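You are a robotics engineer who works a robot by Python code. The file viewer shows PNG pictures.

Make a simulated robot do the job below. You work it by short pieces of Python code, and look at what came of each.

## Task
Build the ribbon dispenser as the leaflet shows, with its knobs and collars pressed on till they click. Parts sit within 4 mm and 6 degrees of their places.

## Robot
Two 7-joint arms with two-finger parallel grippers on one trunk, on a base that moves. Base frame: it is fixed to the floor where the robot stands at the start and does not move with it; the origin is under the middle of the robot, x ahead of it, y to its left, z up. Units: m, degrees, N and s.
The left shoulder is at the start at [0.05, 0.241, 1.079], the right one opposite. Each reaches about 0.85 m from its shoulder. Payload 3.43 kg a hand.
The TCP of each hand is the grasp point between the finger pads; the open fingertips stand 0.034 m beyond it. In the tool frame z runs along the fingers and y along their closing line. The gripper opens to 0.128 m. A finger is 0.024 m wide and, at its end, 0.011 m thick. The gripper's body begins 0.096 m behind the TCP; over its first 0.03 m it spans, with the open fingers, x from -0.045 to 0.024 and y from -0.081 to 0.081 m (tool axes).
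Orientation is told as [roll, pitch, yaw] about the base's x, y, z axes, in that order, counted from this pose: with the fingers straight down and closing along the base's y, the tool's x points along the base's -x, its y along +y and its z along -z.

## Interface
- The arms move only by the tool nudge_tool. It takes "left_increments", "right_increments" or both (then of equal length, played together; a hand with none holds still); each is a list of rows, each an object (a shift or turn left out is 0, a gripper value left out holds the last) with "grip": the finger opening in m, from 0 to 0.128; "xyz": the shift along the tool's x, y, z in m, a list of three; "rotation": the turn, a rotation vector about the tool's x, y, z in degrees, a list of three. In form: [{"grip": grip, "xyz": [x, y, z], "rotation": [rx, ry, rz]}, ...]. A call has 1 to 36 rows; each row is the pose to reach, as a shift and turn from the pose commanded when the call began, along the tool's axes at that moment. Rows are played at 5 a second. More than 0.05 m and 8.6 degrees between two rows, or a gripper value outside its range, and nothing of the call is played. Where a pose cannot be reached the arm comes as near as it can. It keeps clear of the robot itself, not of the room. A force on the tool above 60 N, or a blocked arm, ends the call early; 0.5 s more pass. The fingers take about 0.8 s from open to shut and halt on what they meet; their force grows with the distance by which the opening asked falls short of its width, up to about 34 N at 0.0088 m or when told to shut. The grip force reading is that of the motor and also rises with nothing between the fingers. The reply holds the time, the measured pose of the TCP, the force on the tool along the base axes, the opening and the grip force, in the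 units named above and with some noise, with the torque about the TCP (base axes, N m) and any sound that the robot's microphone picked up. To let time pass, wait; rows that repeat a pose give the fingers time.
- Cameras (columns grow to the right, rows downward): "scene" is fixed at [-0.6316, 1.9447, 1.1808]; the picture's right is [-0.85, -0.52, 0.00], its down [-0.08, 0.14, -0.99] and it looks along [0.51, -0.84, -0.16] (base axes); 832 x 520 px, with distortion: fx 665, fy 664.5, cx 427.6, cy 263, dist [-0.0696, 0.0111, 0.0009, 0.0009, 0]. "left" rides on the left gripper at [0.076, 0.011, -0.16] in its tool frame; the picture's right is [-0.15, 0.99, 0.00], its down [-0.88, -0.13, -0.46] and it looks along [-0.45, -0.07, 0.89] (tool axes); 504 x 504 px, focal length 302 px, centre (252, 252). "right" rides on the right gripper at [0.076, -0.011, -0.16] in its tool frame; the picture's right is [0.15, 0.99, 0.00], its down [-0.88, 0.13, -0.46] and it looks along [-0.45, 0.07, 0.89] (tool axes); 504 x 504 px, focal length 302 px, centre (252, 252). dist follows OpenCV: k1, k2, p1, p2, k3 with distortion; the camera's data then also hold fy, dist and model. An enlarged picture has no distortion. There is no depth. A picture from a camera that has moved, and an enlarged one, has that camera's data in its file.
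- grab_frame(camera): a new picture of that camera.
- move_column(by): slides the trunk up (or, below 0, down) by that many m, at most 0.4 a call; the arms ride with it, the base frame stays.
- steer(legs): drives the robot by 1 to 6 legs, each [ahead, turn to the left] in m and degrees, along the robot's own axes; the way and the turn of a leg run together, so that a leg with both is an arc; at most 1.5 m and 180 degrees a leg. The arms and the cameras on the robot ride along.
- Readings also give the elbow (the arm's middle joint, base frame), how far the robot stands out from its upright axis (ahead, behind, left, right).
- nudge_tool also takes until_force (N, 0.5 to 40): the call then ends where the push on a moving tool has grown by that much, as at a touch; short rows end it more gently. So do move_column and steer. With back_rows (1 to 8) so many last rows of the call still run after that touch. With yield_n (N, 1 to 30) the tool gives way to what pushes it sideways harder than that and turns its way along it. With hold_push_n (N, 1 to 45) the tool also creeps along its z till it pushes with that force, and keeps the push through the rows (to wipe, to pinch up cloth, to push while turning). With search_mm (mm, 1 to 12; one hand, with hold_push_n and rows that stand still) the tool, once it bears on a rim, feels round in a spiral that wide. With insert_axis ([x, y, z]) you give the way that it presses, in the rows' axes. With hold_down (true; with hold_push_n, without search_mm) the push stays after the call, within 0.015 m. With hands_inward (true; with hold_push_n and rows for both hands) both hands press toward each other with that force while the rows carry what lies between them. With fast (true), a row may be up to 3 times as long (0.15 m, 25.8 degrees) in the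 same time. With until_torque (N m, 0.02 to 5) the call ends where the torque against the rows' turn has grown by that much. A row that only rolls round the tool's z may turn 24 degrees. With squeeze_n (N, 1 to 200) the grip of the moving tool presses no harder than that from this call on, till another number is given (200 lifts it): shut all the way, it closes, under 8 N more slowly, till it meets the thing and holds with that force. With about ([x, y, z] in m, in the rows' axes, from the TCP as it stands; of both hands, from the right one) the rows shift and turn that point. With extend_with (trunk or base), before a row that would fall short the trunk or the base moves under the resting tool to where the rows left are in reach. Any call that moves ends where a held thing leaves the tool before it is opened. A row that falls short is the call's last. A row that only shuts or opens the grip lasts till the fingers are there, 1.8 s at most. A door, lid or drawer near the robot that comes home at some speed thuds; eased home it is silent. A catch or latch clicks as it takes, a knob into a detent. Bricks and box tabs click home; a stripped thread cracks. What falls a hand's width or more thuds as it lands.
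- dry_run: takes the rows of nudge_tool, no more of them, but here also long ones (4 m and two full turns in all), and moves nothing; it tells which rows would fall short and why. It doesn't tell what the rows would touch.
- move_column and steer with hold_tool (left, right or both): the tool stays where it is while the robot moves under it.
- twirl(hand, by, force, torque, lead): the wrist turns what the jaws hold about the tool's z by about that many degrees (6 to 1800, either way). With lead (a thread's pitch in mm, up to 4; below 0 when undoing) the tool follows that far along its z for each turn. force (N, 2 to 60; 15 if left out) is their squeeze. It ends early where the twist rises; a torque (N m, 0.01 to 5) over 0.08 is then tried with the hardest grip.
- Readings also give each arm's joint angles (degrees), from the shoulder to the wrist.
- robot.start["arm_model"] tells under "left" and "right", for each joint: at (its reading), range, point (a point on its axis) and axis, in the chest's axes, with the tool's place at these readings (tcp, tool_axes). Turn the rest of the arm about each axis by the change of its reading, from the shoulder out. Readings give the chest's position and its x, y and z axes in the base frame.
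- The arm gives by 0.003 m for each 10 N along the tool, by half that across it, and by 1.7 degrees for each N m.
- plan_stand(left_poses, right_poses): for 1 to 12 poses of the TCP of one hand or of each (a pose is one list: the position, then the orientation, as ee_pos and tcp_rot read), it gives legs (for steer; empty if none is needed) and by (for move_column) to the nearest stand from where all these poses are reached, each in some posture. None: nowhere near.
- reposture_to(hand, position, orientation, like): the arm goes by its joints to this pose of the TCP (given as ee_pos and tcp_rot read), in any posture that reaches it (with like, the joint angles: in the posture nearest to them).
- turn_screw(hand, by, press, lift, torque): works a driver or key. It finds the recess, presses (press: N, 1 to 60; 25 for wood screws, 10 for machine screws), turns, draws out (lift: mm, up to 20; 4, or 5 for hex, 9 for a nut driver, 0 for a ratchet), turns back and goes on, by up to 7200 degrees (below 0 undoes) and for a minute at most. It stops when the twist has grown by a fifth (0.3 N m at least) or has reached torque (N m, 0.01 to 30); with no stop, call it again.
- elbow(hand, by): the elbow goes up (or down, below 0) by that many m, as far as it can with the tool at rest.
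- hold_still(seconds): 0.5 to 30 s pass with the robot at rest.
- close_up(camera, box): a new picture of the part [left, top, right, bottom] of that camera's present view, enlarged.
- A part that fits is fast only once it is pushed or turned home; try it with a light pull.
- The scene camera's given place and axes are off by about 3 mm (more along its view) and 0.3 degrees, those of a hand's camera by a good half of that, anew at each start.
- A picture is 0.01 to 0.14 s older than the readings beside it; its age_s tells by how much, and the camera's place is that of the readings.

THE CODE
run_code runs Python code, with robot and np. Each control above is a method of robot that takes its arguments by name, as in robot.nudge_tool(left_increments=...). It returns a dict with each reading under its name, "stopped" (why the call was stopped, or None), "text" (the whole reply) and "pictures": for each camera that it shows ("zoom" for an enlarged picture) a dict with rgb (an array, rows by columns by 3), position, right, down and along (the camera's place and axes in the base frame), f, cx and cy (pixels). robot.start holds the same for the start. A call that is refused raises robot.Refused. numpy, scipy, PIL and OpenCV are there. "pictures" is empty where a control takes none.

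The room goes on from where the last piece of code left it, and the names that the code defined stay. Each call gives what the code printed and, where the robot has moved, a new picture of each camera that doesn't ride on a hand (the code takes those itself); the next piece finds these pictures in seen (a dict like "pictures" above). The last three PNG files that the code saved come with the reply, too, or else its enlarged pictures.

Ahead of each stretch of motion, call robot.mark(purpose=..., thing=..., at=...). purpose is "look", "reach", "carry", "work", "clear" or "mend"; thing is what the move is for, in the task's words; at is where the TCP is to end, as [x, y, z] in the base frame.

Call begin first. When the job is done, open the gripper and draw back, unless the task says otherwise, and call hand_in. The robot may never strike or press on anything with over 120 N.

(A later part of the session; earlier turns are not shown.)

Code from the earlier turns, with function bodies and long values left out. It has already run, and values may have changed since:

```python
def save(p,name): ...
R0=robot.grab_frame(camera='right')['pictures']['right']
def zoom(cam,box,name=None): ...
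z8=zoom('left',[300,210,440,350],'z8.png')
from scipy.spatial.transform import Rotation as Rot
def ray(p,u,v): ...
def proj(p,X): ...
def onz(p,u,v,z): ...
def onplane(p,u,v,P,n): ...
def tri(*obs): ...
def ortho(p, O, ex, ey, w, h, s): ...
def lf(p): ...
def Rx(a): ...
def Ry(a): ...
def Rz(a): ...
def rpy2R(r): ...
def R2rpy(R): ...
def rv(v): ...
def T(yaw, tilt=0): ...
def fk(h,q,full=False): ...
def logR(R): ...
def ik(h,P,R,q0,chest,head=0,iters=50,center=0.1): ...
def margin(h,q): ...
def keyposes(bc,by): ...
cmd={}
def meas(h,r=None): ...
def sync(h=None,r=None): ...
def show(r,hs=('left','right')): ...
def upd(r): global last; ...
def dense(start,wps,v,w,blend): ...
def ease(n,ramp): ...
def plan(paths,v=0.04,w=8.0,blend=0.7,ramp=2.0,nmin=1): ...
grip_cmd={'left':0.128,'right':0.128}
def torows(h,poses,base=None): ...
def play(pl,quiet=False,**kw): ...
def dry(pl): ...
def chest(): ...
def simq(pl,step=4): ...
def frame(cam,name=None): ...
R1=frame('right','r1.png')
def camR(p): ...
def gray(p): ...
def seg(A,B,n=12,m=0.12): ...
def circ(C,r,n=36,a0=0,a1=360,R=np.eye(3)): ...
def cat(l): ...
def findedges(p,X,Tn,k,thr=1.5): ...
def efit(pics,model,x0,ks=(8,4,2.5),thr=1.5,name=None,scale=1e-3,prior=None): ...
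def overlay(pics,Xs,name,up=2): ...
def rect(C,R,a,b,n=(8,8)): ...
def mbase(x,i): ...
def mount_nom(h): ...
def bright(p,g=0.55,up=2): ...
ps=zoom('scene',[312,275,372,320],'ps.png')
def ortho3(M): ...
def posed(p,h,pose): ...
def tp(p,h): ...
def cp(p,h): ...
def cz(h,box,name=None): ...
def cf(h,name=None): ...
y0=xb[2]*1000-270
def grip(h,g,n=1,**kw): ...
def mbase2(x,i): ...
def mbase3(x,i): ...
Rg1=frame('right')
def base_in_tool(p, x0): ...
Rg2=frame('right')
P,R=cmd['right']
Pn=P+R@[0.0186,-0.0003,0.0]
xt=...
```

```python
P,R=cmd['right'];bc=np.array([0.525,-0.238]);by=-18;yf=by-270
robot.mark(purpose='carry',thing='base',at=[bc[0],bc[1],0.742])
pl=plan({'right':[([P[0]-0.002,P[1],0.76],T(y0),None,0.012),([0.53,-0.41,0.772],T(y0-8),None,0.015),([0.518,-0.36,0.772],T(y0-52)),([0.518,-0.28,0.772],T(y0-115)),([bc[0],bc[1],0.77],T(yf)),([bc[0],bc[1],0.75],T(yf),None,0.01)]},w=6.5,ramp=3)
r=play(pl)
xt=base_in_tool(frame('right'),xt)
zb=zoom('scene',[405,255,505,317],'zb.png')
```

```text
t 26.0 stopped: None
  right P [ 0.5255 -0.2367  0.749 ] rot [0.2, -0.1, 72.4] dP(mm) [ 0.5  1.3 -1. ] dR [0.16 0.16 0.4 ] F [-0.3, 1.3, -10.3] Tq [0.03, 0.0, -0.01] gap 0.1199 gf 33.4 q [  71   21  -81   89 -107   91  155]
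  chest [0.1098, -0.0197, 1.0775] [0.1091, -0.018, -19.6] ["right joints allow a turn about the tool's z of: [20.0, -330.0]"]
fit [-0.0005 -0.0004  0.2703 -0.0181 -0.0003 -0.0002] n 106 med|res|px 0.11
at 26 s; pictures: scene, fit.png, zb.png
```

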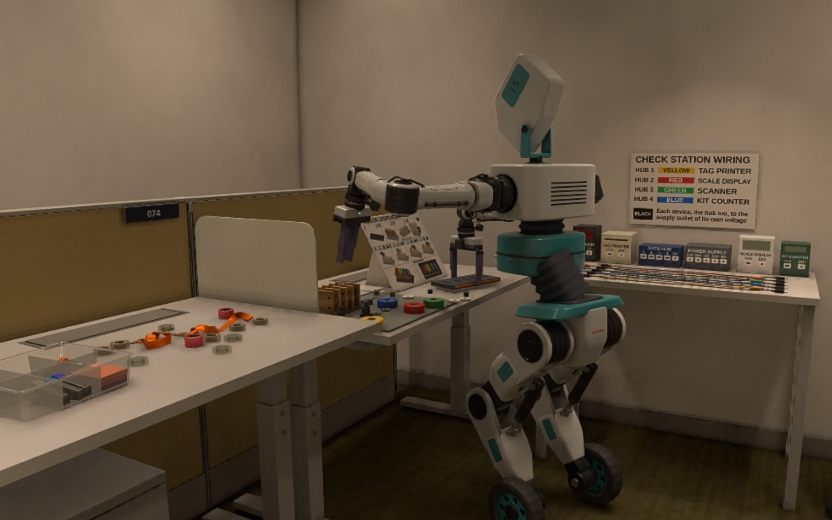

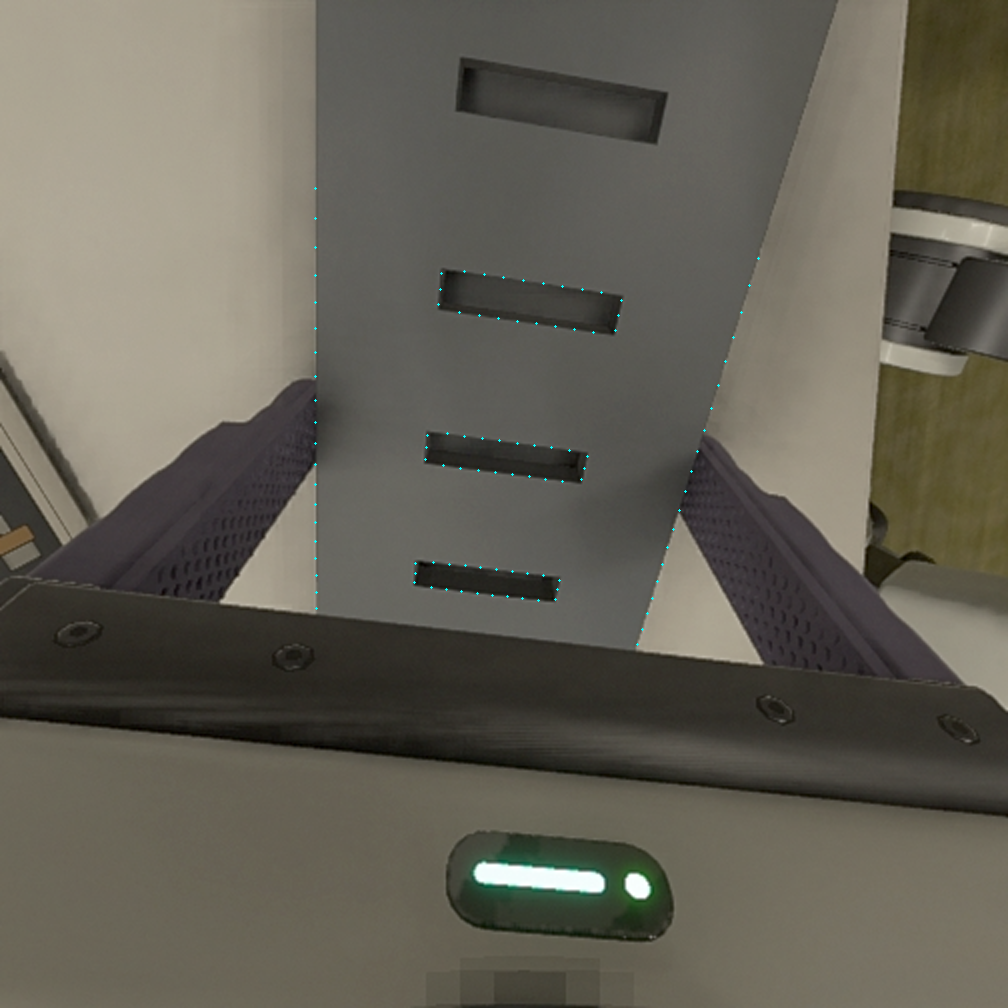

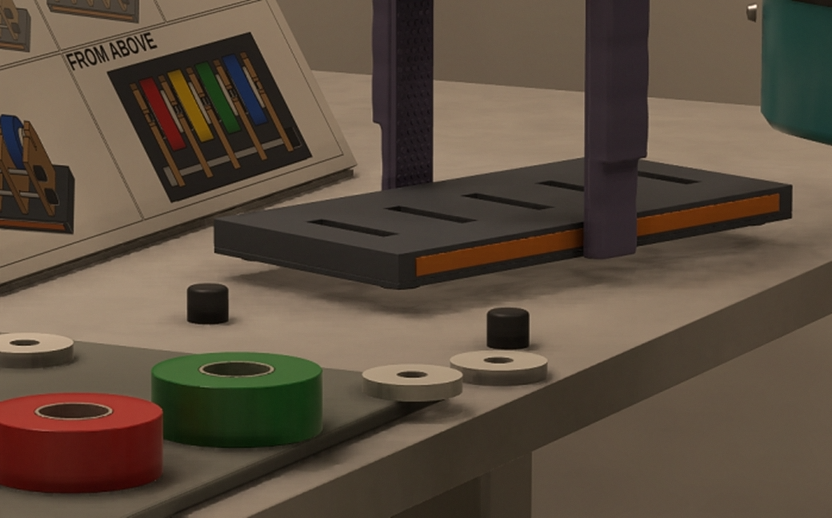

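```python
P,R=cmd['right']
r=play(plan({'right':[([P[0],P[1],0.7395],R)]},v=0.006))
robot.mark(purpose='clear',thing='base',at=[bc[0],bc[1],0.79])
r=grip('right',0.128)
xt=base_in_tool(frame('right'),xt)
Rset=cf('right');Rset_given=frame('right')
pz=cz('left',[195,55,415,275])
print(tri((z8,137,191),(pz,38,173.5)),tri((z8,161,189),(pz,63.5,168)),tri((z8,98,118),(pz,46.5,113)),tri((z8,150,367),(pz,93.5,379.5)))
print(tri((ps,622,99),(pz,38,173.5)),tri((ps,628,351),(pz,46.5,113)),tri((ps,322,185),(pz,443.5,86)),tri((ps,328,452),(pz,379,40.5)))
for u,v in [(76,347),(127,336),(187,759),(233,751),(152,627),(203,619),(168,660),(213,655),(887,172),(948,161),(842,641),(892,632)]:
    print((u,v),onz(pz,u/2,v/2,0.79))
```

```text
t 27.0 stopped: None
  right P [ 0.5268 -0.2375  0.7415] rot [-0.1, -0.1, 71.9] dP(mm) [1.8 0.5 2. ] dR [ 0.06 -0.13 -0.1 ] F [-1.6, -0.2, -8.8] Tq [-0.07, -0.1, -0.02] gap 0.1199 gf 34.2 q [  70   21  -82   89 -108   90  155]
  chest [0.1096, -0.0198, 1.0776] [0.1091, -0.018, -19.6] ["right joints allow a turn about the tool's z of: [20.0, -330.0]"]
t 28.2 stopped: None
  right P [ 0.5258 -0.2376  0.7376] rot [-0.2, -0.1, 71.9] dP(mm) [ 0.8  0.4 -1.9] dR [ 0.03 -0.22 -0.1 ] F [-0.2, 0.0, 0.6] Tq [0.01, 0.02, -0.03] gap 0.1281 gf 0.1 q [  70   21  -82   89 -108   90  155]
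  chest [0.1085, -0.019, 1.077] [0.1091, -0.018, -19.6] ["right joints allow a turn about the tool's z of: [20.0, -330.0]"]
fit [-0.0001 -0.0005  0.2703 -0.0166 -0.0002 -0.0004] n 105 med|res|px 0.1
(array([0.6124, 0.3066, 0.7959]), [0.4, 0.4]) (array([0.6115, 0.3155, 0.7977]), [0.6, 0.6]) (array([0.6119, 0.306 , 0.7299]), [0.4, 0.4]) (array([0.6996, 0.3101, 0.7967]), [0.2, 0.2])
(array([0.6158, 0.3055, 0.786 ]), [0.4, 0.4]) (array([0.6157, 0.3048, 0.7154]), [0.3, 0.3]) (array([0.6077, 0.4443, 0.7872]), [0.2, 0.2]) (array([0.6082, 0.4443, 0.7168]), [0.5, 0.5])
(76, 347) [0.6141 0.3059 0.79  ]
(127, 336) [0.6136 0.315  0.79  ]
(187, 759) [0.7041 0.3093 0.79  ]
(233, 751) [0.7037 0.3195 0.79  ]
(152, 627) [0.6708 0.3082 0.79  ]
(203, 619) [0.6707 0.3186 0.79  ]
(168, 660) [0.6789 0.3099 0.79  ]
(213, 655) [0.6793 0.3192 0.79  ]
(887, 172) [0.607  0.4433 0.79  ]
(948, 161) [0.6068 0.4531 0.79  ]
(842, 641) [0.6974 0.4483 0.79  ]
(892, 632) [0.697  0.4584 0.79  ]
at 28 s; pictures: scene, fit.png
```

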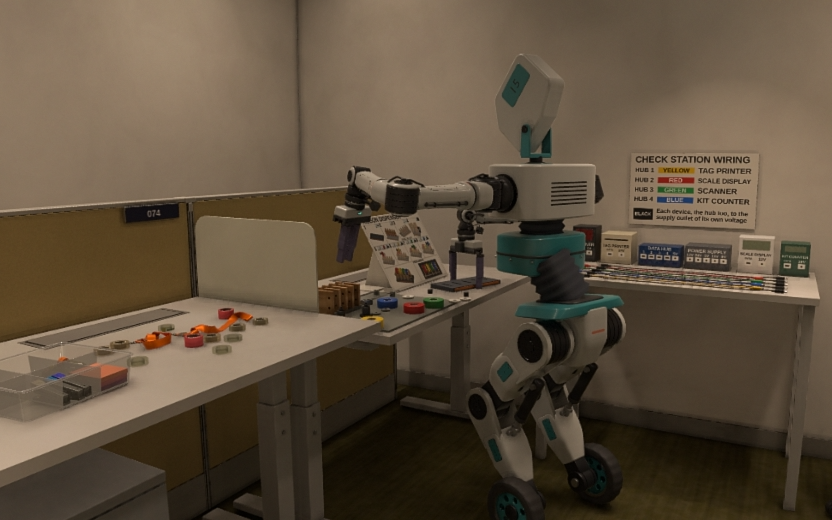

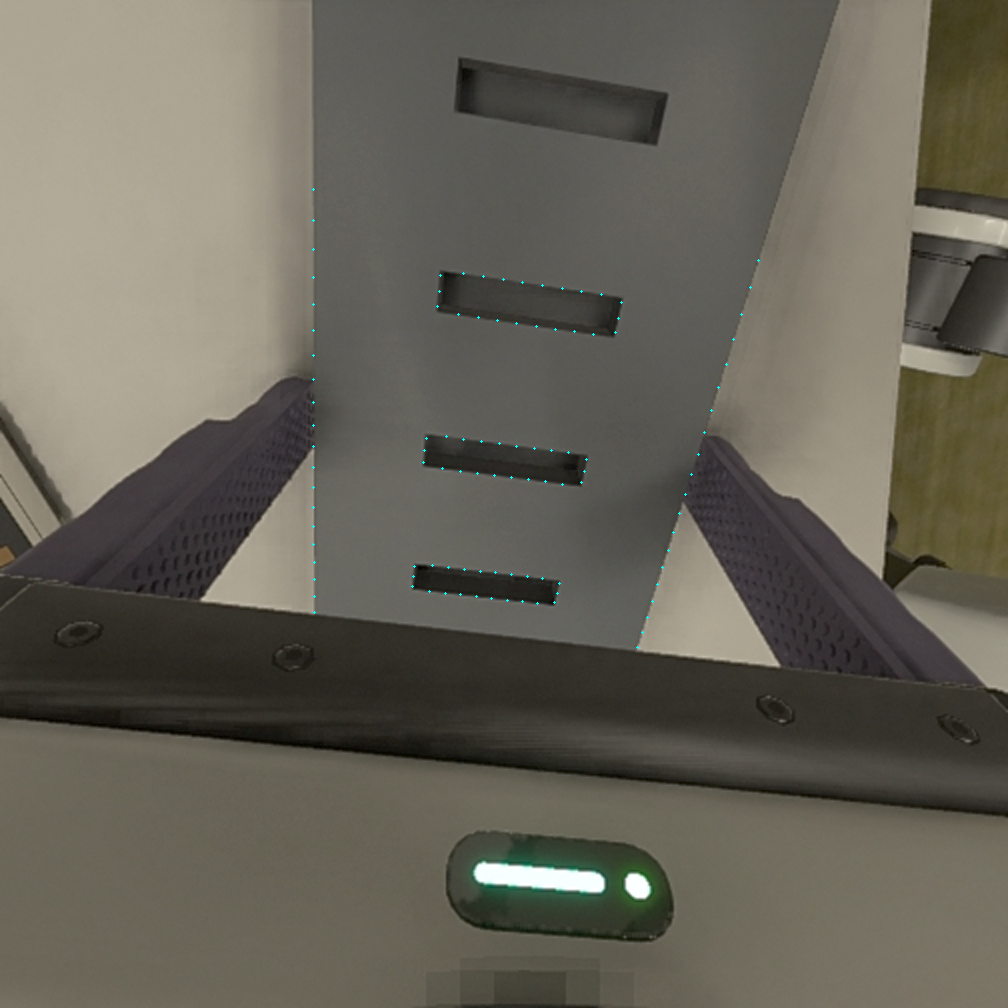

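```python
def plate_edges(C,R,Lp=0.09,Hp=0.07,th=0.01,back=True,cam=None):
    # C: middle of the top face; a along x (front at -x)
    f=lambda a,b,z:C+R@np.array([a,b,z]);E=[]
    for s in (-1,1):
        E.append(seg(f(-Lp/2,s*th/2,0),f(-Lp/2,s*th/2,-Hp),12))
        E.append(seg(f(-Lp/2,s*th/2,0),f(0.008 if back else -0.018,s*th/2,0),10))
        if back:E.append(seg(f(0.028,s*th/2,0),f(Lp/2,s*th/2,0),4))
    E.append(seg(f(-Lp/2,-th/2,0),f(-Lp/2,th/2,0),5,0.2));E.append(seg(f(-Lp/2,-th/2,-Hp),f(-Lp/2,th/2,-Hp),5,0.2))
    if back:E.append(seg(f(Lp/2,-th/2,0),f(Lp/2,th/2,0),5,0.2))
    return cat(E)
ZP=0.792
def mrack(x,i):
    Lp,Hp,th=x[:3]
    return cat([plate_edges(np.array([x[3+3*k],x[4+3*k],ZP]),Rz(x[5+3*k]*1000),Lp,Hp,th) for k in range(5)])
x0=[0.089,0.07,0.0098]
for k in range(5): x0+=[0.658-0.0017*k,0.3128+0.0341*k,0.0028]
xr=efit([pz],mrack,x0,ks=(5,3,2),name='fit.png')
print(xr[3:].reshape(5,3))
BC=np.array([0.5255,-0.238]);BY=-18.0;ZB=0.7225
def B(a,b,z): return np.r_[BC+Rz(BY)[:2,:2]@[a,b],z]
```

```text
fit [0.0899 0.0696 0.0099 0.6581 0.3125 0.0025 0.6564 0.3468 0.0026 0.6548 0.3812 0.0028 0.6532 0.4155 0.0028 0.6516 0.4498 0.0029] n 327 med|res|px 0.13
[[0.6581 0.3125 0.0025]
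 [0.6564 0.3468 0.0026]
 [0.6548 0.3812 0.0028]
 [0.6532 0.4155 0.0028]
 [0.6516 0.4498 0.0029]]
at 28 s; pictures: fit.png
```

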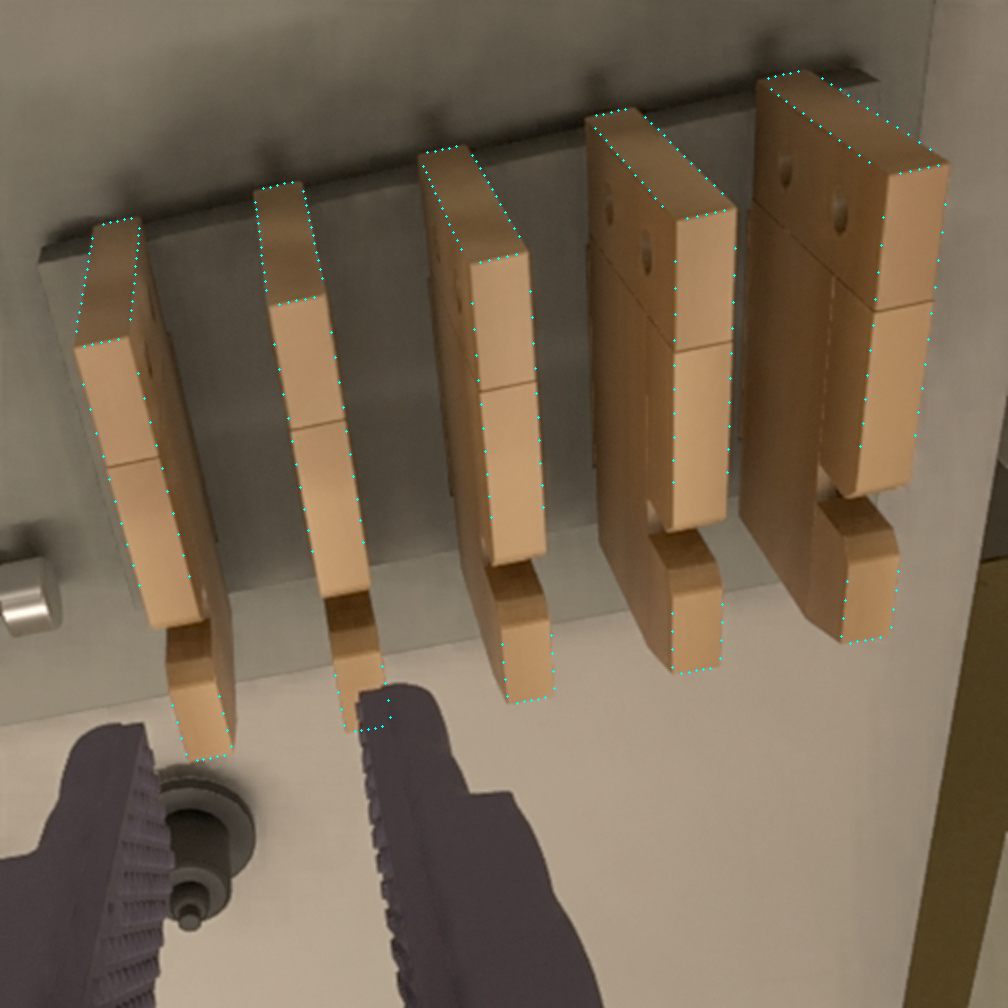

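```python
RK=xr[3:].reshape(5,3).copy();ZP=0.7915
def plate_grasp(k,dz=0): 
    return np.array([RK[k,0],RK[k,1],ZP+dz])+Rz(RK[k,2]*1000)@[-0.008,0,0],T(RK[k,2]*1000,15)
P,R=cmd['right']
Pg,Rg_=plate_grasp(0,0.048)
pl=plan({'right':[([P[0],P[1],0.785],R,None,0.02),(B(0,-0.03,0.82),T(yf+20)),(B(0,-0.13,0.83),T(yf+110,-15)),(B(0,-0.25,0.79),T(BY-90,-58))],
         'left':[(Pg,Rg_,0.022)]})
dry(pl);simq({'right':pl['right']})
```

```text
29 rows; right hand would fall short: row 29 (row 29: joint 3, 7 at its end (1 is at the shoulder); short by 0.001 m and 76.0 degrees; another posture of the arm reaches the last pose; with extend_with the robot looks for a place from which the rows are in reach)
right 0 [ 0.525  -0.238   0.7444] [  71.   21.  -82.   90. -108.   91.  155.] 0.0 0.0 j7:17
right 4 [ 0.5194 -0.2563  0.8071] [  79.   25.  -82.   94. -100.   94.  143.] 0.0 0.0 j6:21
right 8 [ 0.5081 -0.2916  0.8226] [ 85.  32. -88. 101. -98.  90. 113.] 0.0 0.0 j6:25
right 12 [ 0.4975 -0.3241  0.8261] [  89.   41.  -92.  109. -101.   84.   82.] 0.0 0.0 j6:31
right 16 [ 0.4869 -0.3568  0.8291] [  89.   51.  -93.  114. -102.   76.   48.] 0.0 0.0 j4:30
right 20 [ 0.4733 -0.3988  0.817 ] [ 82.  69. -90. 113. -90.  55.  -0.] 0.0 0.0 j4:31
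right 24 [ 0.459  -0.4428  0.8016] [ 69.  73. -84.  93. -51.  56. -69.] 0.0 0.0 j4:51
right 28 [ 0.4482 -0.4758  0.79  ] [  63.   63.  -80.   66.  -36.   80. -105.] 0.0 0.0 j6:35
at 28 s; pictures: scene
```

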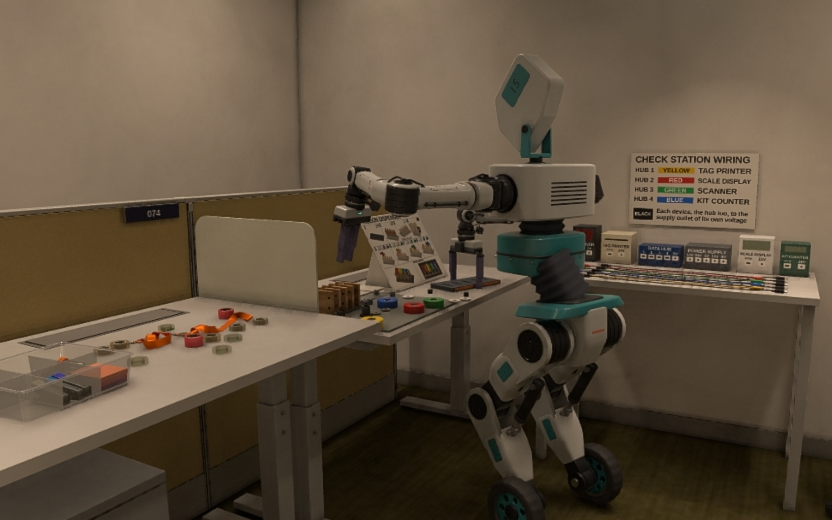

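```python
def torows(h,poses,base=None):
    P0,R0_=base or cmd[h];rows=[];g0=grip_cmd[h];prev=np.zeros(3)
    for p,R,g in poses:
        w=np.degrees(Rot.from_matrix(R0_.T@R).as_rotvec());n=np.linalg.norm(w)
        if n>1e-6: w=min([w/n*(n+360*k) for k in (-1,0,1)],key=lambda c:np.linalg.norm(c-prev))
        prev=w
        row={'xyz':[float(x) for x in R0_.T@(p-P0)],'rotation':[float(x) for x in w]}
        if g is not None and abs(g-g0)>1e-9: row['grip']=float(g);g0=g
        rows.append(row)
    return rows
print([np.round(r_['rotation']) for r_ in torows('right',pl['right'])][-4:])
r=dry(pl)
```

```text
[array([  71.,    3., -150.]), array([  79.,    1., -154.]), array([  85.,    0., -157.]), array([  87.,   -0., -157.])]
29 rows; every row is in reach
at 28 s; pictures: scene
```

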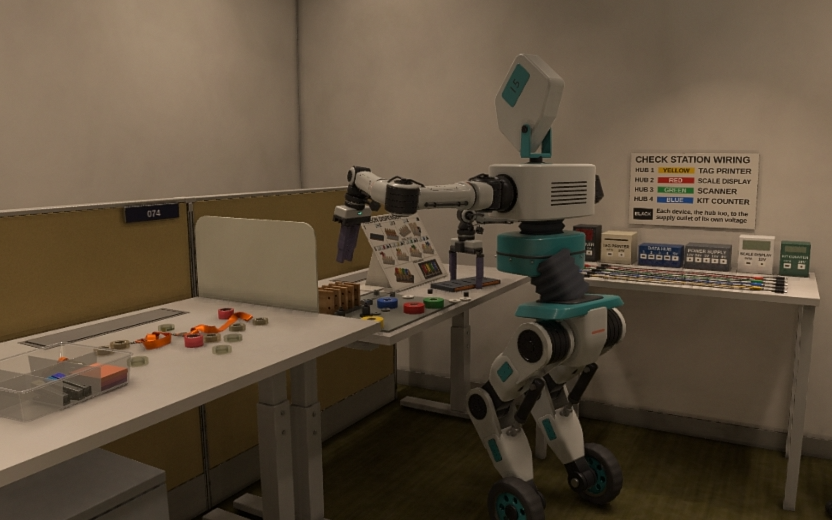

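```python
print('side table corner',tri((R0,62,95),(R1,150,108)))
robot.mark(purpose='reach',thing='first plate (right hand draws back from the base)',at=[float(x) for x in Pg])
r=play(pl)
def rack_fit(k,name='fit.png'):
    p=cz('left',[170,100,370,300])
    x=efit([p],lambda x,i:plate_edges(np.array([x[0],x[1],x[3]]),Rz(x[2]*1000),back=False),[*RK[k],ZP],ks=(8,4,2),name=name)
    return x,p
x,p=rack_fit(0)
R3=cf('right','r.png')
```

```text
side table corner (array([ 0.3017, -0.3746,  0.7028]), [0.5, 0.5])
t 34.9 stopped: None
  right P [ 0.4485 -0.4772  0.7883] rot [0.0, 58.2, -108.1] dP(mm) [ 0.3 -1.4 -1.7] dR [ 0.19 -0.06 -0.1 ] F [-0.1, 0.5, -0.2] Tq [-0.02, 0.01, 0.02] gap 0.1282 gf 0.0 q [  56   61  -68   64  -42   83 -102]
  left P [0.6519 0.3141 0.8391] rot [0.1, -14.8, 2.3] dP(mm) [ 1.8  1.9 -0.4] dR [ 0.09  0.2  -0.21] F [0.0, -0.5, -0.9] Tq [0.01, -0.02, -0.02] gap 0.0223 gf 0.1 q [  88   94  -90  112 -101   77 -138]
  chest [0.1081, -0.0178, 1.0805] [0.1091, -0.018, -19.6] ["left joints allow a turn about the tool's z of: [30.0, -310.0]", "right joints allow a turn about the tool's z of: [290.0, -70.0]"]
fit [0.658  0.3127 0.0024 0.7898] n 54 med|res|px 0.36
at 35 s; pictures: scene, fit.png, r.png
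```

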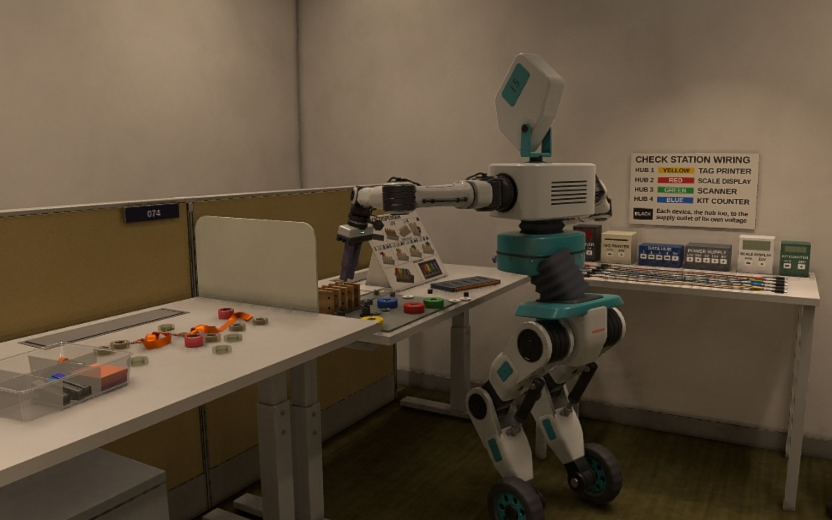

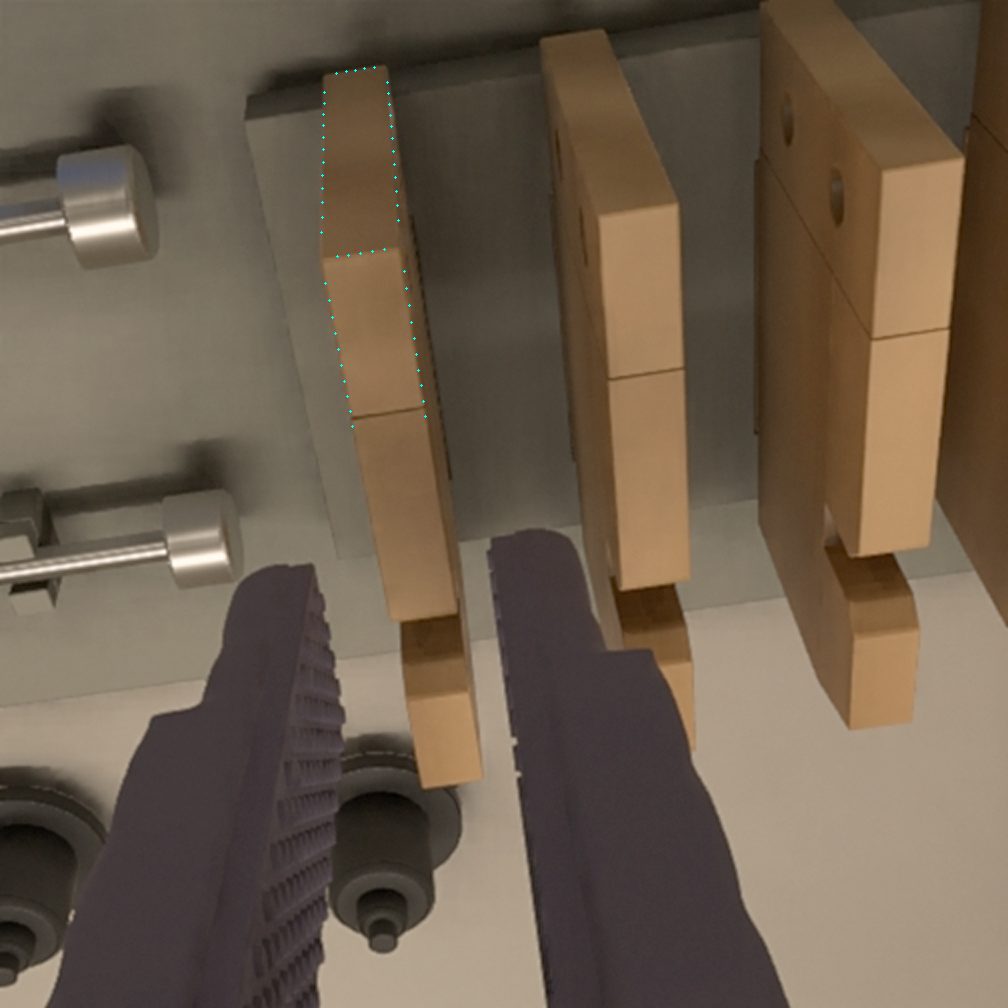

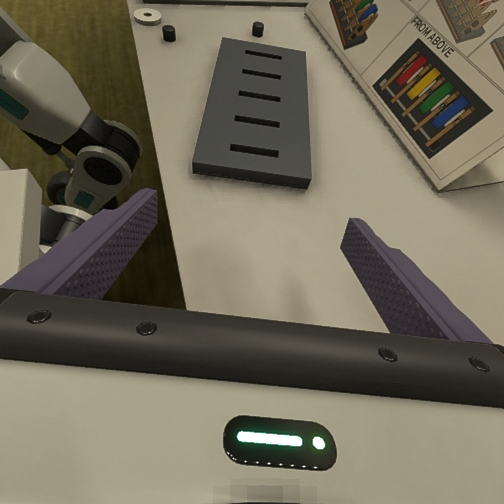

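```python
Pg,Rg_=plate_grasp(0,0.002)
robot.mark(purpose='reach',thing='first plate',at=[float(x) for x in Pg])
r=play(plan({'left':[(Pg,Rg_)]},v=0.014))
def held_fit(x0=None,name='fit.png',ks=(8,4,2),w=300):
    # plate pose in a frame riding with the left tool, tool at origin with T(0,15)
    p=posed(zoom('left',[175,105,325,255]),'left',(np.zeros(3),T(0,15)))
    x0=np.array([0.008,0,-0.003,0,0,0] if x0 is None else x0,float)
    x=efit([p],lambda x,i:plate_edges(x[:3],Rz(x[3]*1000)@Ry(x[4]*1000)@Rx(x[5]*1000),back=False),x0,ks=ks,name=name,prior=lambda x:(x-x0)*np.array([0,0,w,w,w,w]))
    return x
xh=held_fit()
if np.linalg.norm(r['left_force'])<3 and abs(xh[1])<0.002 and abs(xh[0]-0.008)<0.004:
    r=grip('left',0.0)
    xh=held_fit(xh)
```

```text
t 36.4 stopped: None
  left P [0.6512 0.3132 0.7938] rot [0.1, -14.8, 2.3] dP(mm) [1.1 1.  0.3] dR [ 0.09  0.2  -0.21] F [0.2, 0.5, 0.2] Tq [-0.01, 0.0, 0.01] gap 0.0223 gf 0.1 q [  83   92  -94  111 -104   69 -136]
  chest [0.1081, -0.0178, 1.0805] [0.1091, -0.018, -19.6] ["left joints allow a turn about the tool's z of: [30.0, -300.0]"]
fit [ 0.0073  0.0007 -0.0031  0.0001  0.      0.0002] n 59 med|res|px 0.23
t 37.2 stopped: None
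  left P [0.6527 0.3142 0.7937] rot [0.2, -15.0, 2.7] dP(mm) [2.6 2.  0.2] dR [0.19 0.01 0.22] F [1.4, 2.1, 0.4] Tq [0.13, -0.01, -0.06] gap 0.0093 gf 33.8 q [  83   92  -94  111 -105   69 -135]
  chest [0.1081, -0.0177, 1.0805] [0.1091, -0.018, -19.6] ["left joints allow a turn about the tool's z of: [30.0, -300.0]"]
fit [ 0.      0.001   0.0112 -0.0002 -0.002  -0.0006] n 58 med|res|px 0.25
at 37 s; pictures: scene, fit.png
```

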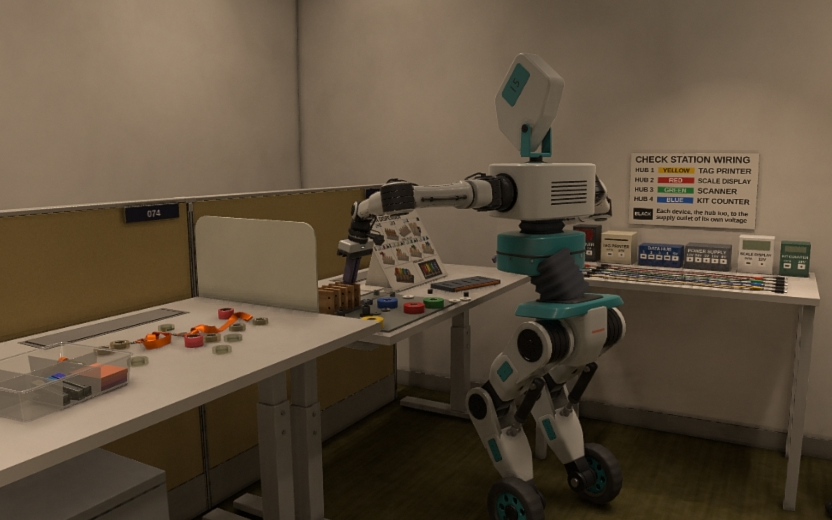

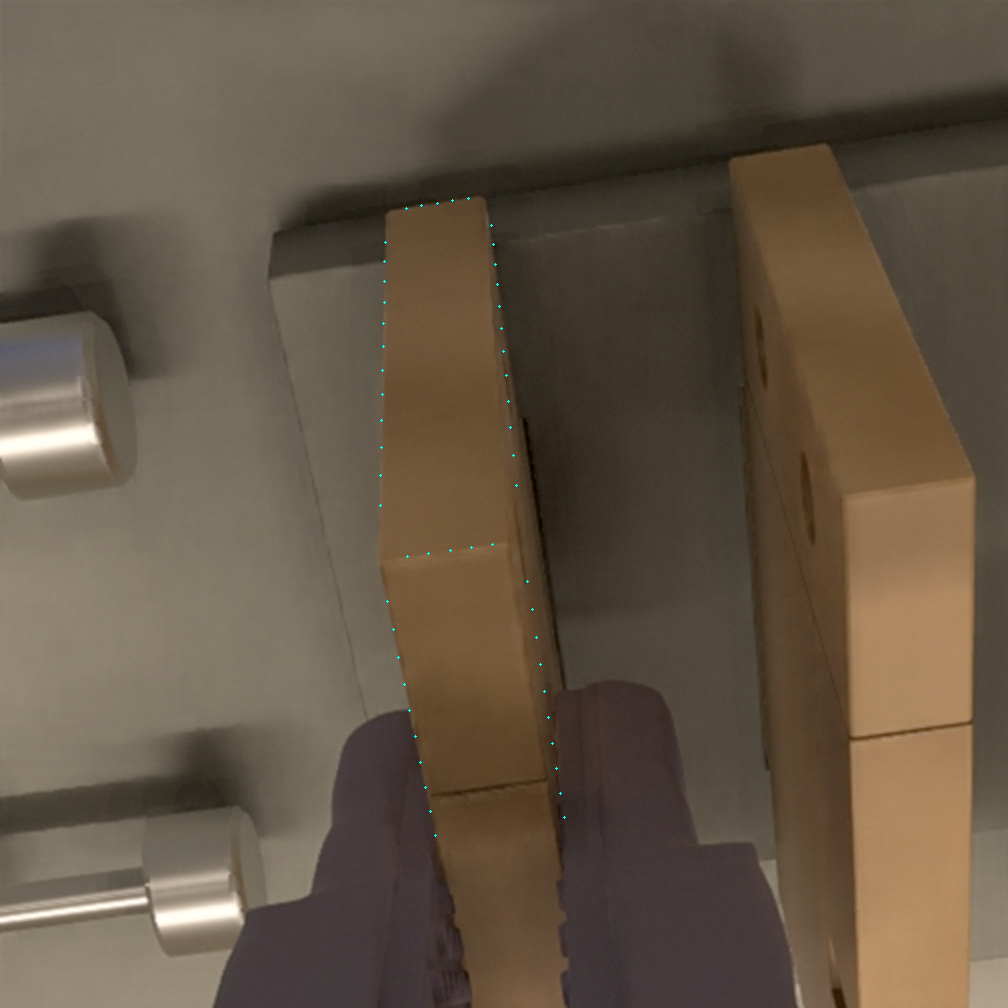

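```python
def held_edges(x):
    C=x[:3];R=Rz(x[3]*1000)@Ry(x[4]*1000)@Rx(x[5]*1000);f=lambda a,b,z:C+R@np.array([a,b,z])
    return cat([seg(f(-.045,-.005,0),f(-.045,-.005,-.07),14,0.06),seg(f(-.045,-.005,0),f(-.02,-.005,0),10),
                seg(f(-.045,-.005,0),f(-.045,.005,0),6,0.2),seg(f(-.045,-.005,-.07),f(-.045,.005,-.07),6,0.2),seg(f(-.045,.005,-.07),f(-.026,.005,-.07),8)])
def held_fit(x0=None,name='fit.png',ks=(8,4,2),w=(0,0,2000,200,500,200)):
    p=posed(zoom('left',[175,105,325,255]),'left',(np.zeros(3),T(0,15)))
    x0=np.array([0.0075,0,-0.003,0,0,0] if x0 is None else x0,float)
    return efit([p],lambda x,i:held_edges(x),x0,ks=ks,name=name,prior=lambda x:(x-x0)*np.array(w))
xh=held_fit()
def slot_tcp(j,dz,xh):
    return B(-xh[0],0.096-0.048*j,ZB+0.070-xh[2]+dz),T(BY,15)
P,R=cmd['left'];Pt,Rt=slot_tcp(0,0.026,xh)
robot.mark(purpose='carry',thing='first plate',at=[float(x) for x in slot_tcp(0,0,xh)[0]])
pl=plan({'left':[(P+[0,0,0.03],R,None,0.012),(P+[-0.004,-0.02,0.068],R,None,0.025),(Pt+[0.005,0.03,0.04],Rt),(Pt,Rt,None,0.02)]})
r=play(pl)
xh=held_fit(xh)
L4=cf('left','l.png')
u,v=proj(cf('right'),B(0,0.096,0.74));R4=cz('right',[u-42,v-42,u+42,v+42] if v>42 else [u-42,0,u+42,84],'r.png')
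```

```text
fit [ 0.0072 -0.0006 -0.003  -0.0003  0.     -0.    ] n 50 med|res|px 0.17
t 41.7 stopped: None
  left P [ 0.5492 -0.1439  0.8221] rot [0.2, -14.9, -18.0] dP(mm) [0.8 0.6 0.6] dR [0.21 0.04 0.05] F [0.0, -0.6, 0.1] Tq [0.02, 0.01, -0.03] gap 0.0093 gf 34.0 q [  89   19  -94  104 -106   85  -92]
  chest [0.1087, -0.0178, 1.076] [0.1091, -0.018, -19.6] ["left joints allow a turn about the tool's z of: [80.0, -280.0]"]
fit [ 0.0071 -0.0004 -0.0029  0.0001  0.      0.0001] n 50 med|res|px 0.15
at 42 s; pictures: scene, fit.png, l.png, r.png
```

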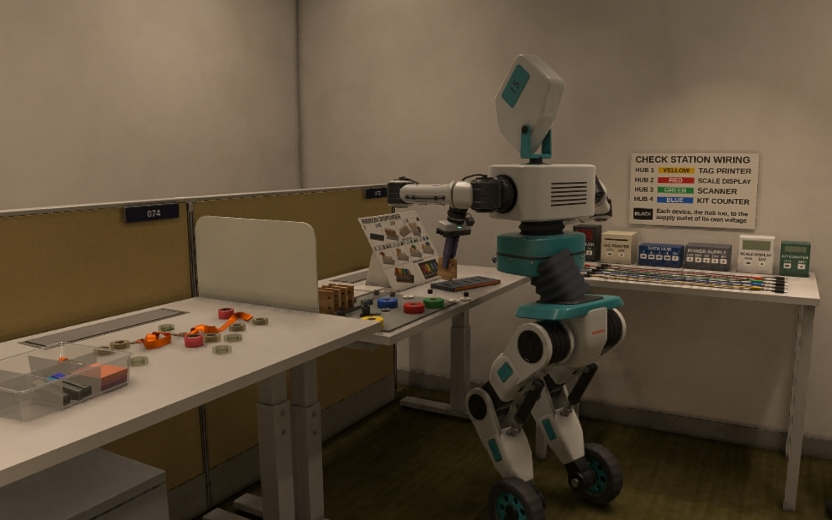

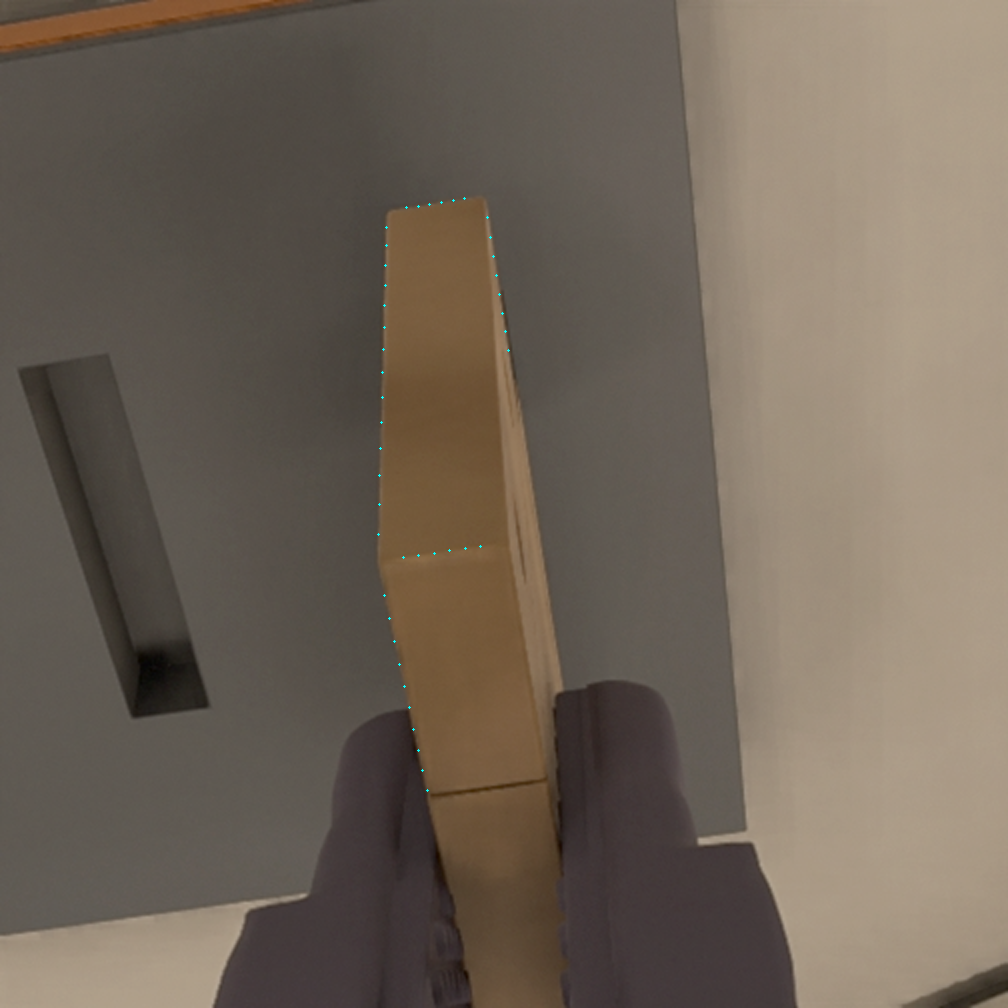

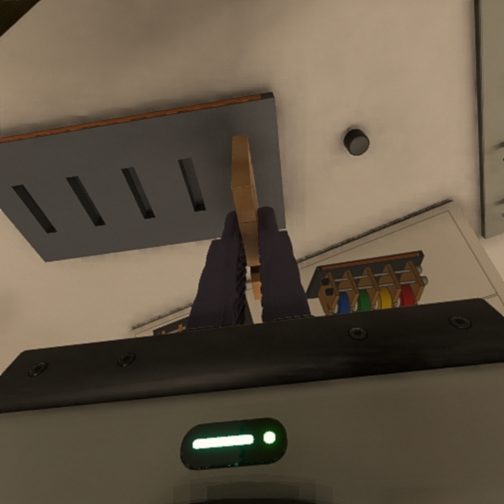

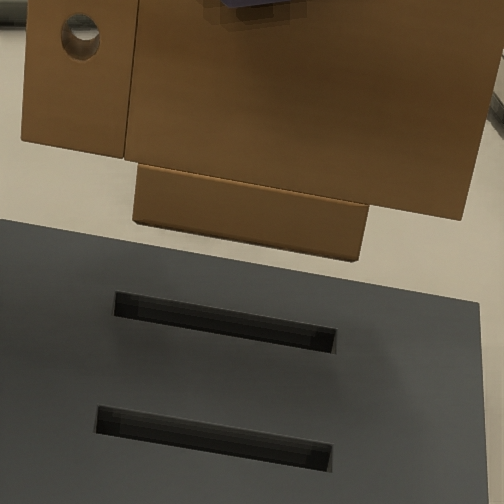

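```python
def base_model(x,slots,sides):
    cx,cy,yaw,z,rx,ry=x;R=Rz(yaw*1000)@Rx(rx*1000)@Ry(ry*1000);C=np.array([cx,cy,z]);f=lambda a,b:C+R@[a,b,0]
    E=[rect(f(0,0.096-0.048*j),R,0.051,0.011,(10,4)) for j in slots]
    for s in sides: E.append(seg(f(*s[0]),f(*s[1]),14,0.03))
    return cat(E)
def basefit(p,slots,sides,name=None,x0=None,ks=(8,4,2),wz=0,wr=50):
    x0=np.array([BC[0],BC[1],BY/1000,ZB,0,0] if x0 is None else x0)
    return efit([p],lambda x,i:base_model(x,slots,sides),x0,ks=ks,name=name,prior=lambda x:(x-x0)*np.array([0,0,0,wz,wr,wr]))
def xR(x): return Rz(x[2]*1000)@Rx(x[4]*1000)@Ry(x[5]*1000)
def xC(x): return np.array([x[0],x[1],x[3]])
Lb=cz('left',[0,40,300,340])
xl=basefit(Lb,[1,2,3,4],[((-.05,.125),(.04,.125)),((.06,-.12),(.06,.06))],'fit.png')
P,R=cmd['left'];Rp=R@T(0,15).T;Cp=P+Rp@xh[:3]
print('plate top centre in base frame (left cam)',xR(xl).T@(Cp-xC(xl))*1000,'rot',np.degrees(logR(xR(xl).T@Rp)))
Rb2=cz('right',[170,10,350,190])
xq=basefit(Rb2,[0,1,2,3,4],[((-.06,.12),(-.06,-.12)),((.06,-.12),(.06,.12)),((-.055,-.125),(.055,-.125)),((-.055,.125),(.055,.125))],'fit2.png')
for u,v in [(22,140),(124,158),(138,165),(133,220),(358,261),(369,205),(461,220),(80,37)]:
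    print((u,v),xR(xq).T@(onplane(R4,u,v,xC(xq)+xR(xq)@[0,0.091,0],xR(xq)[:,1])-xC(xq))*1000)
```

```text
fit [ 0.5269 -0.24   -0.018   0.7227 -0.0004 -0.0002] n 146 med|res|px 0.11
plate top centre in base frame (left cam) [-1.6036 96.5    96.5315] rot [ 0.3602  0.187  -0.0218]
fit [ 0.5232 -0.2358 -0.0174  0.7238  0.0001  0.0001] n 202 med|res|px 0.19
(22, 140) [-47.6957  91.      30.6595]
(124, 158) [-26.1032  91.      30.7111]
(138, 165) [-23.0279  91.      29.8938]
(133, 220) [-22.8804  91.      19.4644]
(358, 261) [26.7209 91.     19.2284]
(369, 205) [26.6459 91.     30.1455]
(461, 220) [46.6319 91.     30.4186]
(80, 37) [-37.2222  91.      50.302 ]
at 42 s; pictures: fit.png, fit2.png
```

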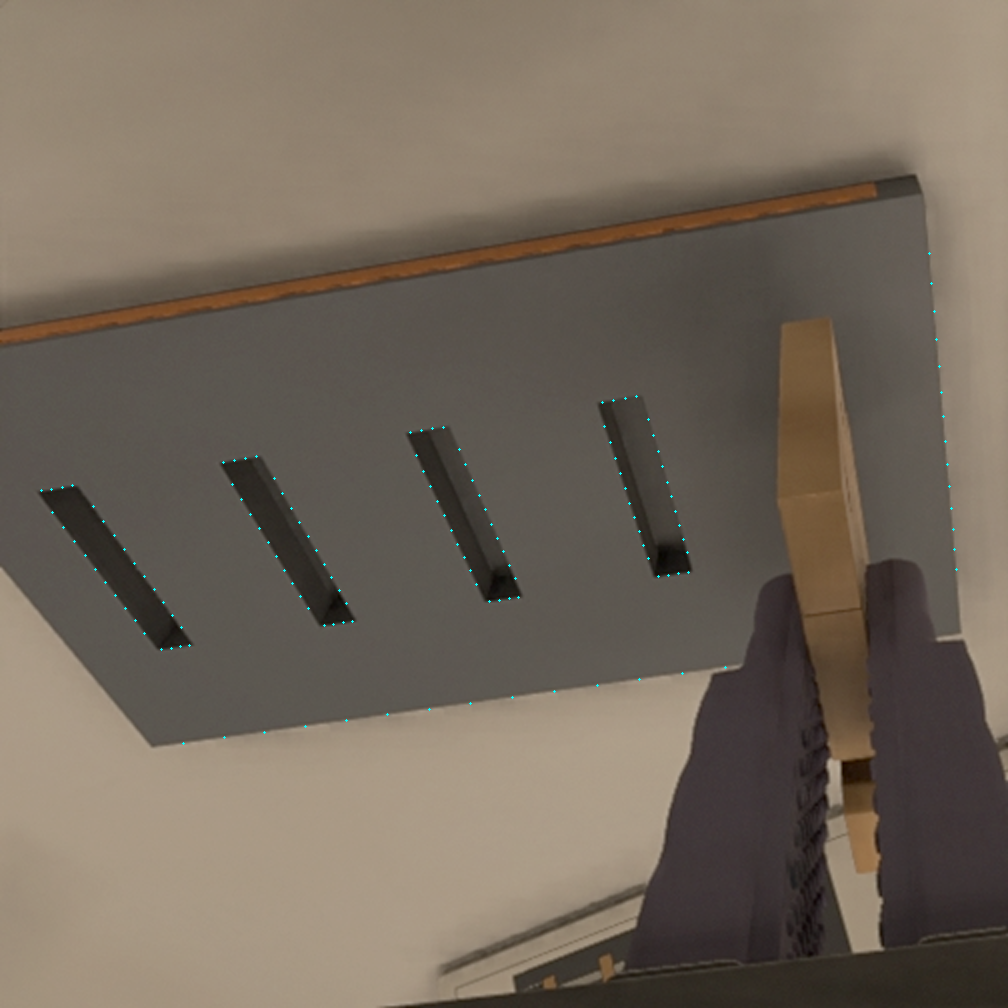

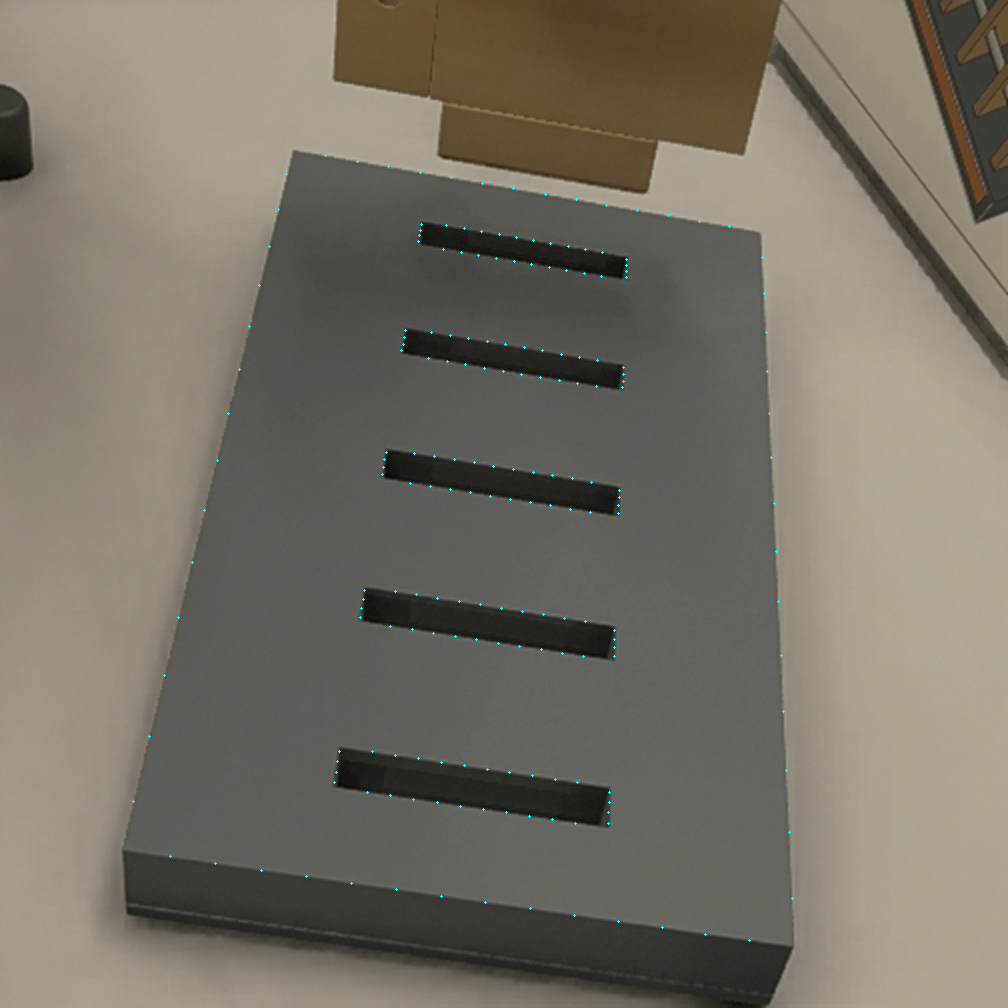

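```python
def tab_model(x,b):
    a,z,pit=x;Rb_=xR(xq);C=xC(xq)+Rb_@[a,b,z];R=Rb_@Ry(pit*1000);f=lambda a_,z_:C+R@[a_,0,z_]
    # origin: middle of the tab's root on the plate's bottom line, on the face toward the right camera
    return cat([seg(f(-.0496,0),f(-.0496,.03),10),seg(f(-.0496,0),f(-.026,0),8),seg(f(.026,0),f(.0448,0),8),seg(f(.0448,0),f(.0448,.03),10),
                seg(f(-.0248,0),f(-.0248,-.0105),5,0.2),seg(f(.0248,0),f(.0248,-.0105),5,0.2)])
def align(j,zguess,xh0,dbg=True):
    global xl,xq,xh
    bj=0.096-0.048*j
    xh=held_fit(xh0,name=None,ks=(5,3,2))
    slots=[k for k in range(j+1,5)]
    Lb=cz('left',[0,30,320,350] if j<3 else [100,50,360,310])
    sides=[]
    if j==0: sides=[((-.05,.125),(.04,.125)),((.06,-.12),(.06,.06))]
    else: sides=[((.06,-.12),(.06,max(bj-0.04,-0.11))),((-.055,-.125),(.03 if j==4 else .055,-.125)),((-.06,-.12),(-.06,.1))] if j>=2 else [((.06,-.12),(.06,bj-0.04))]
    xl=basefit(Lb,slots,sides,'fit.png' if dbg else None,x0=np.r_[xl[:4],0,0])
    P,R=cmd['left'];Rp=R@T(0,15).T;Cp=P+Rp@xh[:3];Rpl=Rp@Rz(xh[3]*1000)@Ry(xh[4]*1000)@Rx(xh[5]*1000)
    tabL=xR(xl).T@(Cp+Rpl@[0.0046,0,-0.081]-xC(xl));rot=np.degrees(logR(xR(xl).T@Rpl))
    Rb2=cz('right',[170,10,350,190])
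    xq=basefit(Rb2,list(range(j+1,5)),[((-.06,.12),(-.06,-.12)),((.06,-.12),(.06,.05)),((-.055,-.125),(.055,-.125))],x0=np.r_[xq[:4],0,0],ks=(4,2))
    u,v=proj(Rb2,xC(xq)+xR(xq)@[0,bj,0.018]);u=170+u*180/504;v=10+v*180/504;w_=46+4*j
    p=cz('right',[u-w_,max(v-w_,0),u+w_,max(v-w_,0)+2*w_])
    xt=efit([p],lambda x,i:tab_model(x,tabL[1]-0.005),[tabL[0],tabL[2]+0.011 if zguess is None else zguess,0],ks=(10,5,2),name='fit2.png' if dbg else None)
    print('left cam: tab bottom a,db,z',np.round((tabL-[0,bj,0])*1000,2),'rot',np.round(rot,2),'| right cam: a',round(xt[0]*1000,2),'tab bottom z',round(xt[1]*1000-11,2),'pitch',round(xt[2]*1000,2))
    return np.array([xt[0],tabL[1]-bj,xt[1]-0.011]),rot
P,R=cmd['left']
r=play(plan({'left':[(P+Rz(BY)@[-0.0019,-0.0011,-0.015],R)]},v=0.006))
e,rot=align(0,0.0155,[0.0057,-0.0002,0.001,0,0,0])
```

```text
t 43.3 stopped: None
  left P [ 0.545  -0.1436  0.8061] rot [0.2, -14.8, -18.0] dP(mm) [-1.2  1.3 -0.4] dR [0.25 0.13 0.05] F [0.0, 0.0, -0.8] Tq [0.03, 0.0, 0.0] gap 0.0093 gf 34.0 q [  88   19  -96  104 -108   84  -91]
  chest [0.1087, -0.0178, 1.076] [0.1091, -0.018, -19.6] ["left joints allow a turn about the tool's z of: [80.0, -280.0]"]
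fit [ 0.0052 -0.0001  0.001  -0.0001 -0.0005 -0.0002] n 50 med|res|px 0.05
fit [ 0.5275 -0.2404 -0.018   0.7226 -0.0003 -0.0002] n 145 med|res|px 0.13
fit [ 0.5232 -0.2359 -0.0174  0.7238  0.0001  0.0001] n 160 med|res|px 0.2
fit [-0.0009  0.0149  0.0002] n 46 med|res|px 0.39
left cam: tab bottom a,db,z [-1.17  0.22  4.42] rot [ 0.16 -0.34 -0.1 ] | right cam: a -0.89 tab bottom z 3.85 pitch 0.16
at 43 s; pictures: scene, fit.png, fit2.png
```

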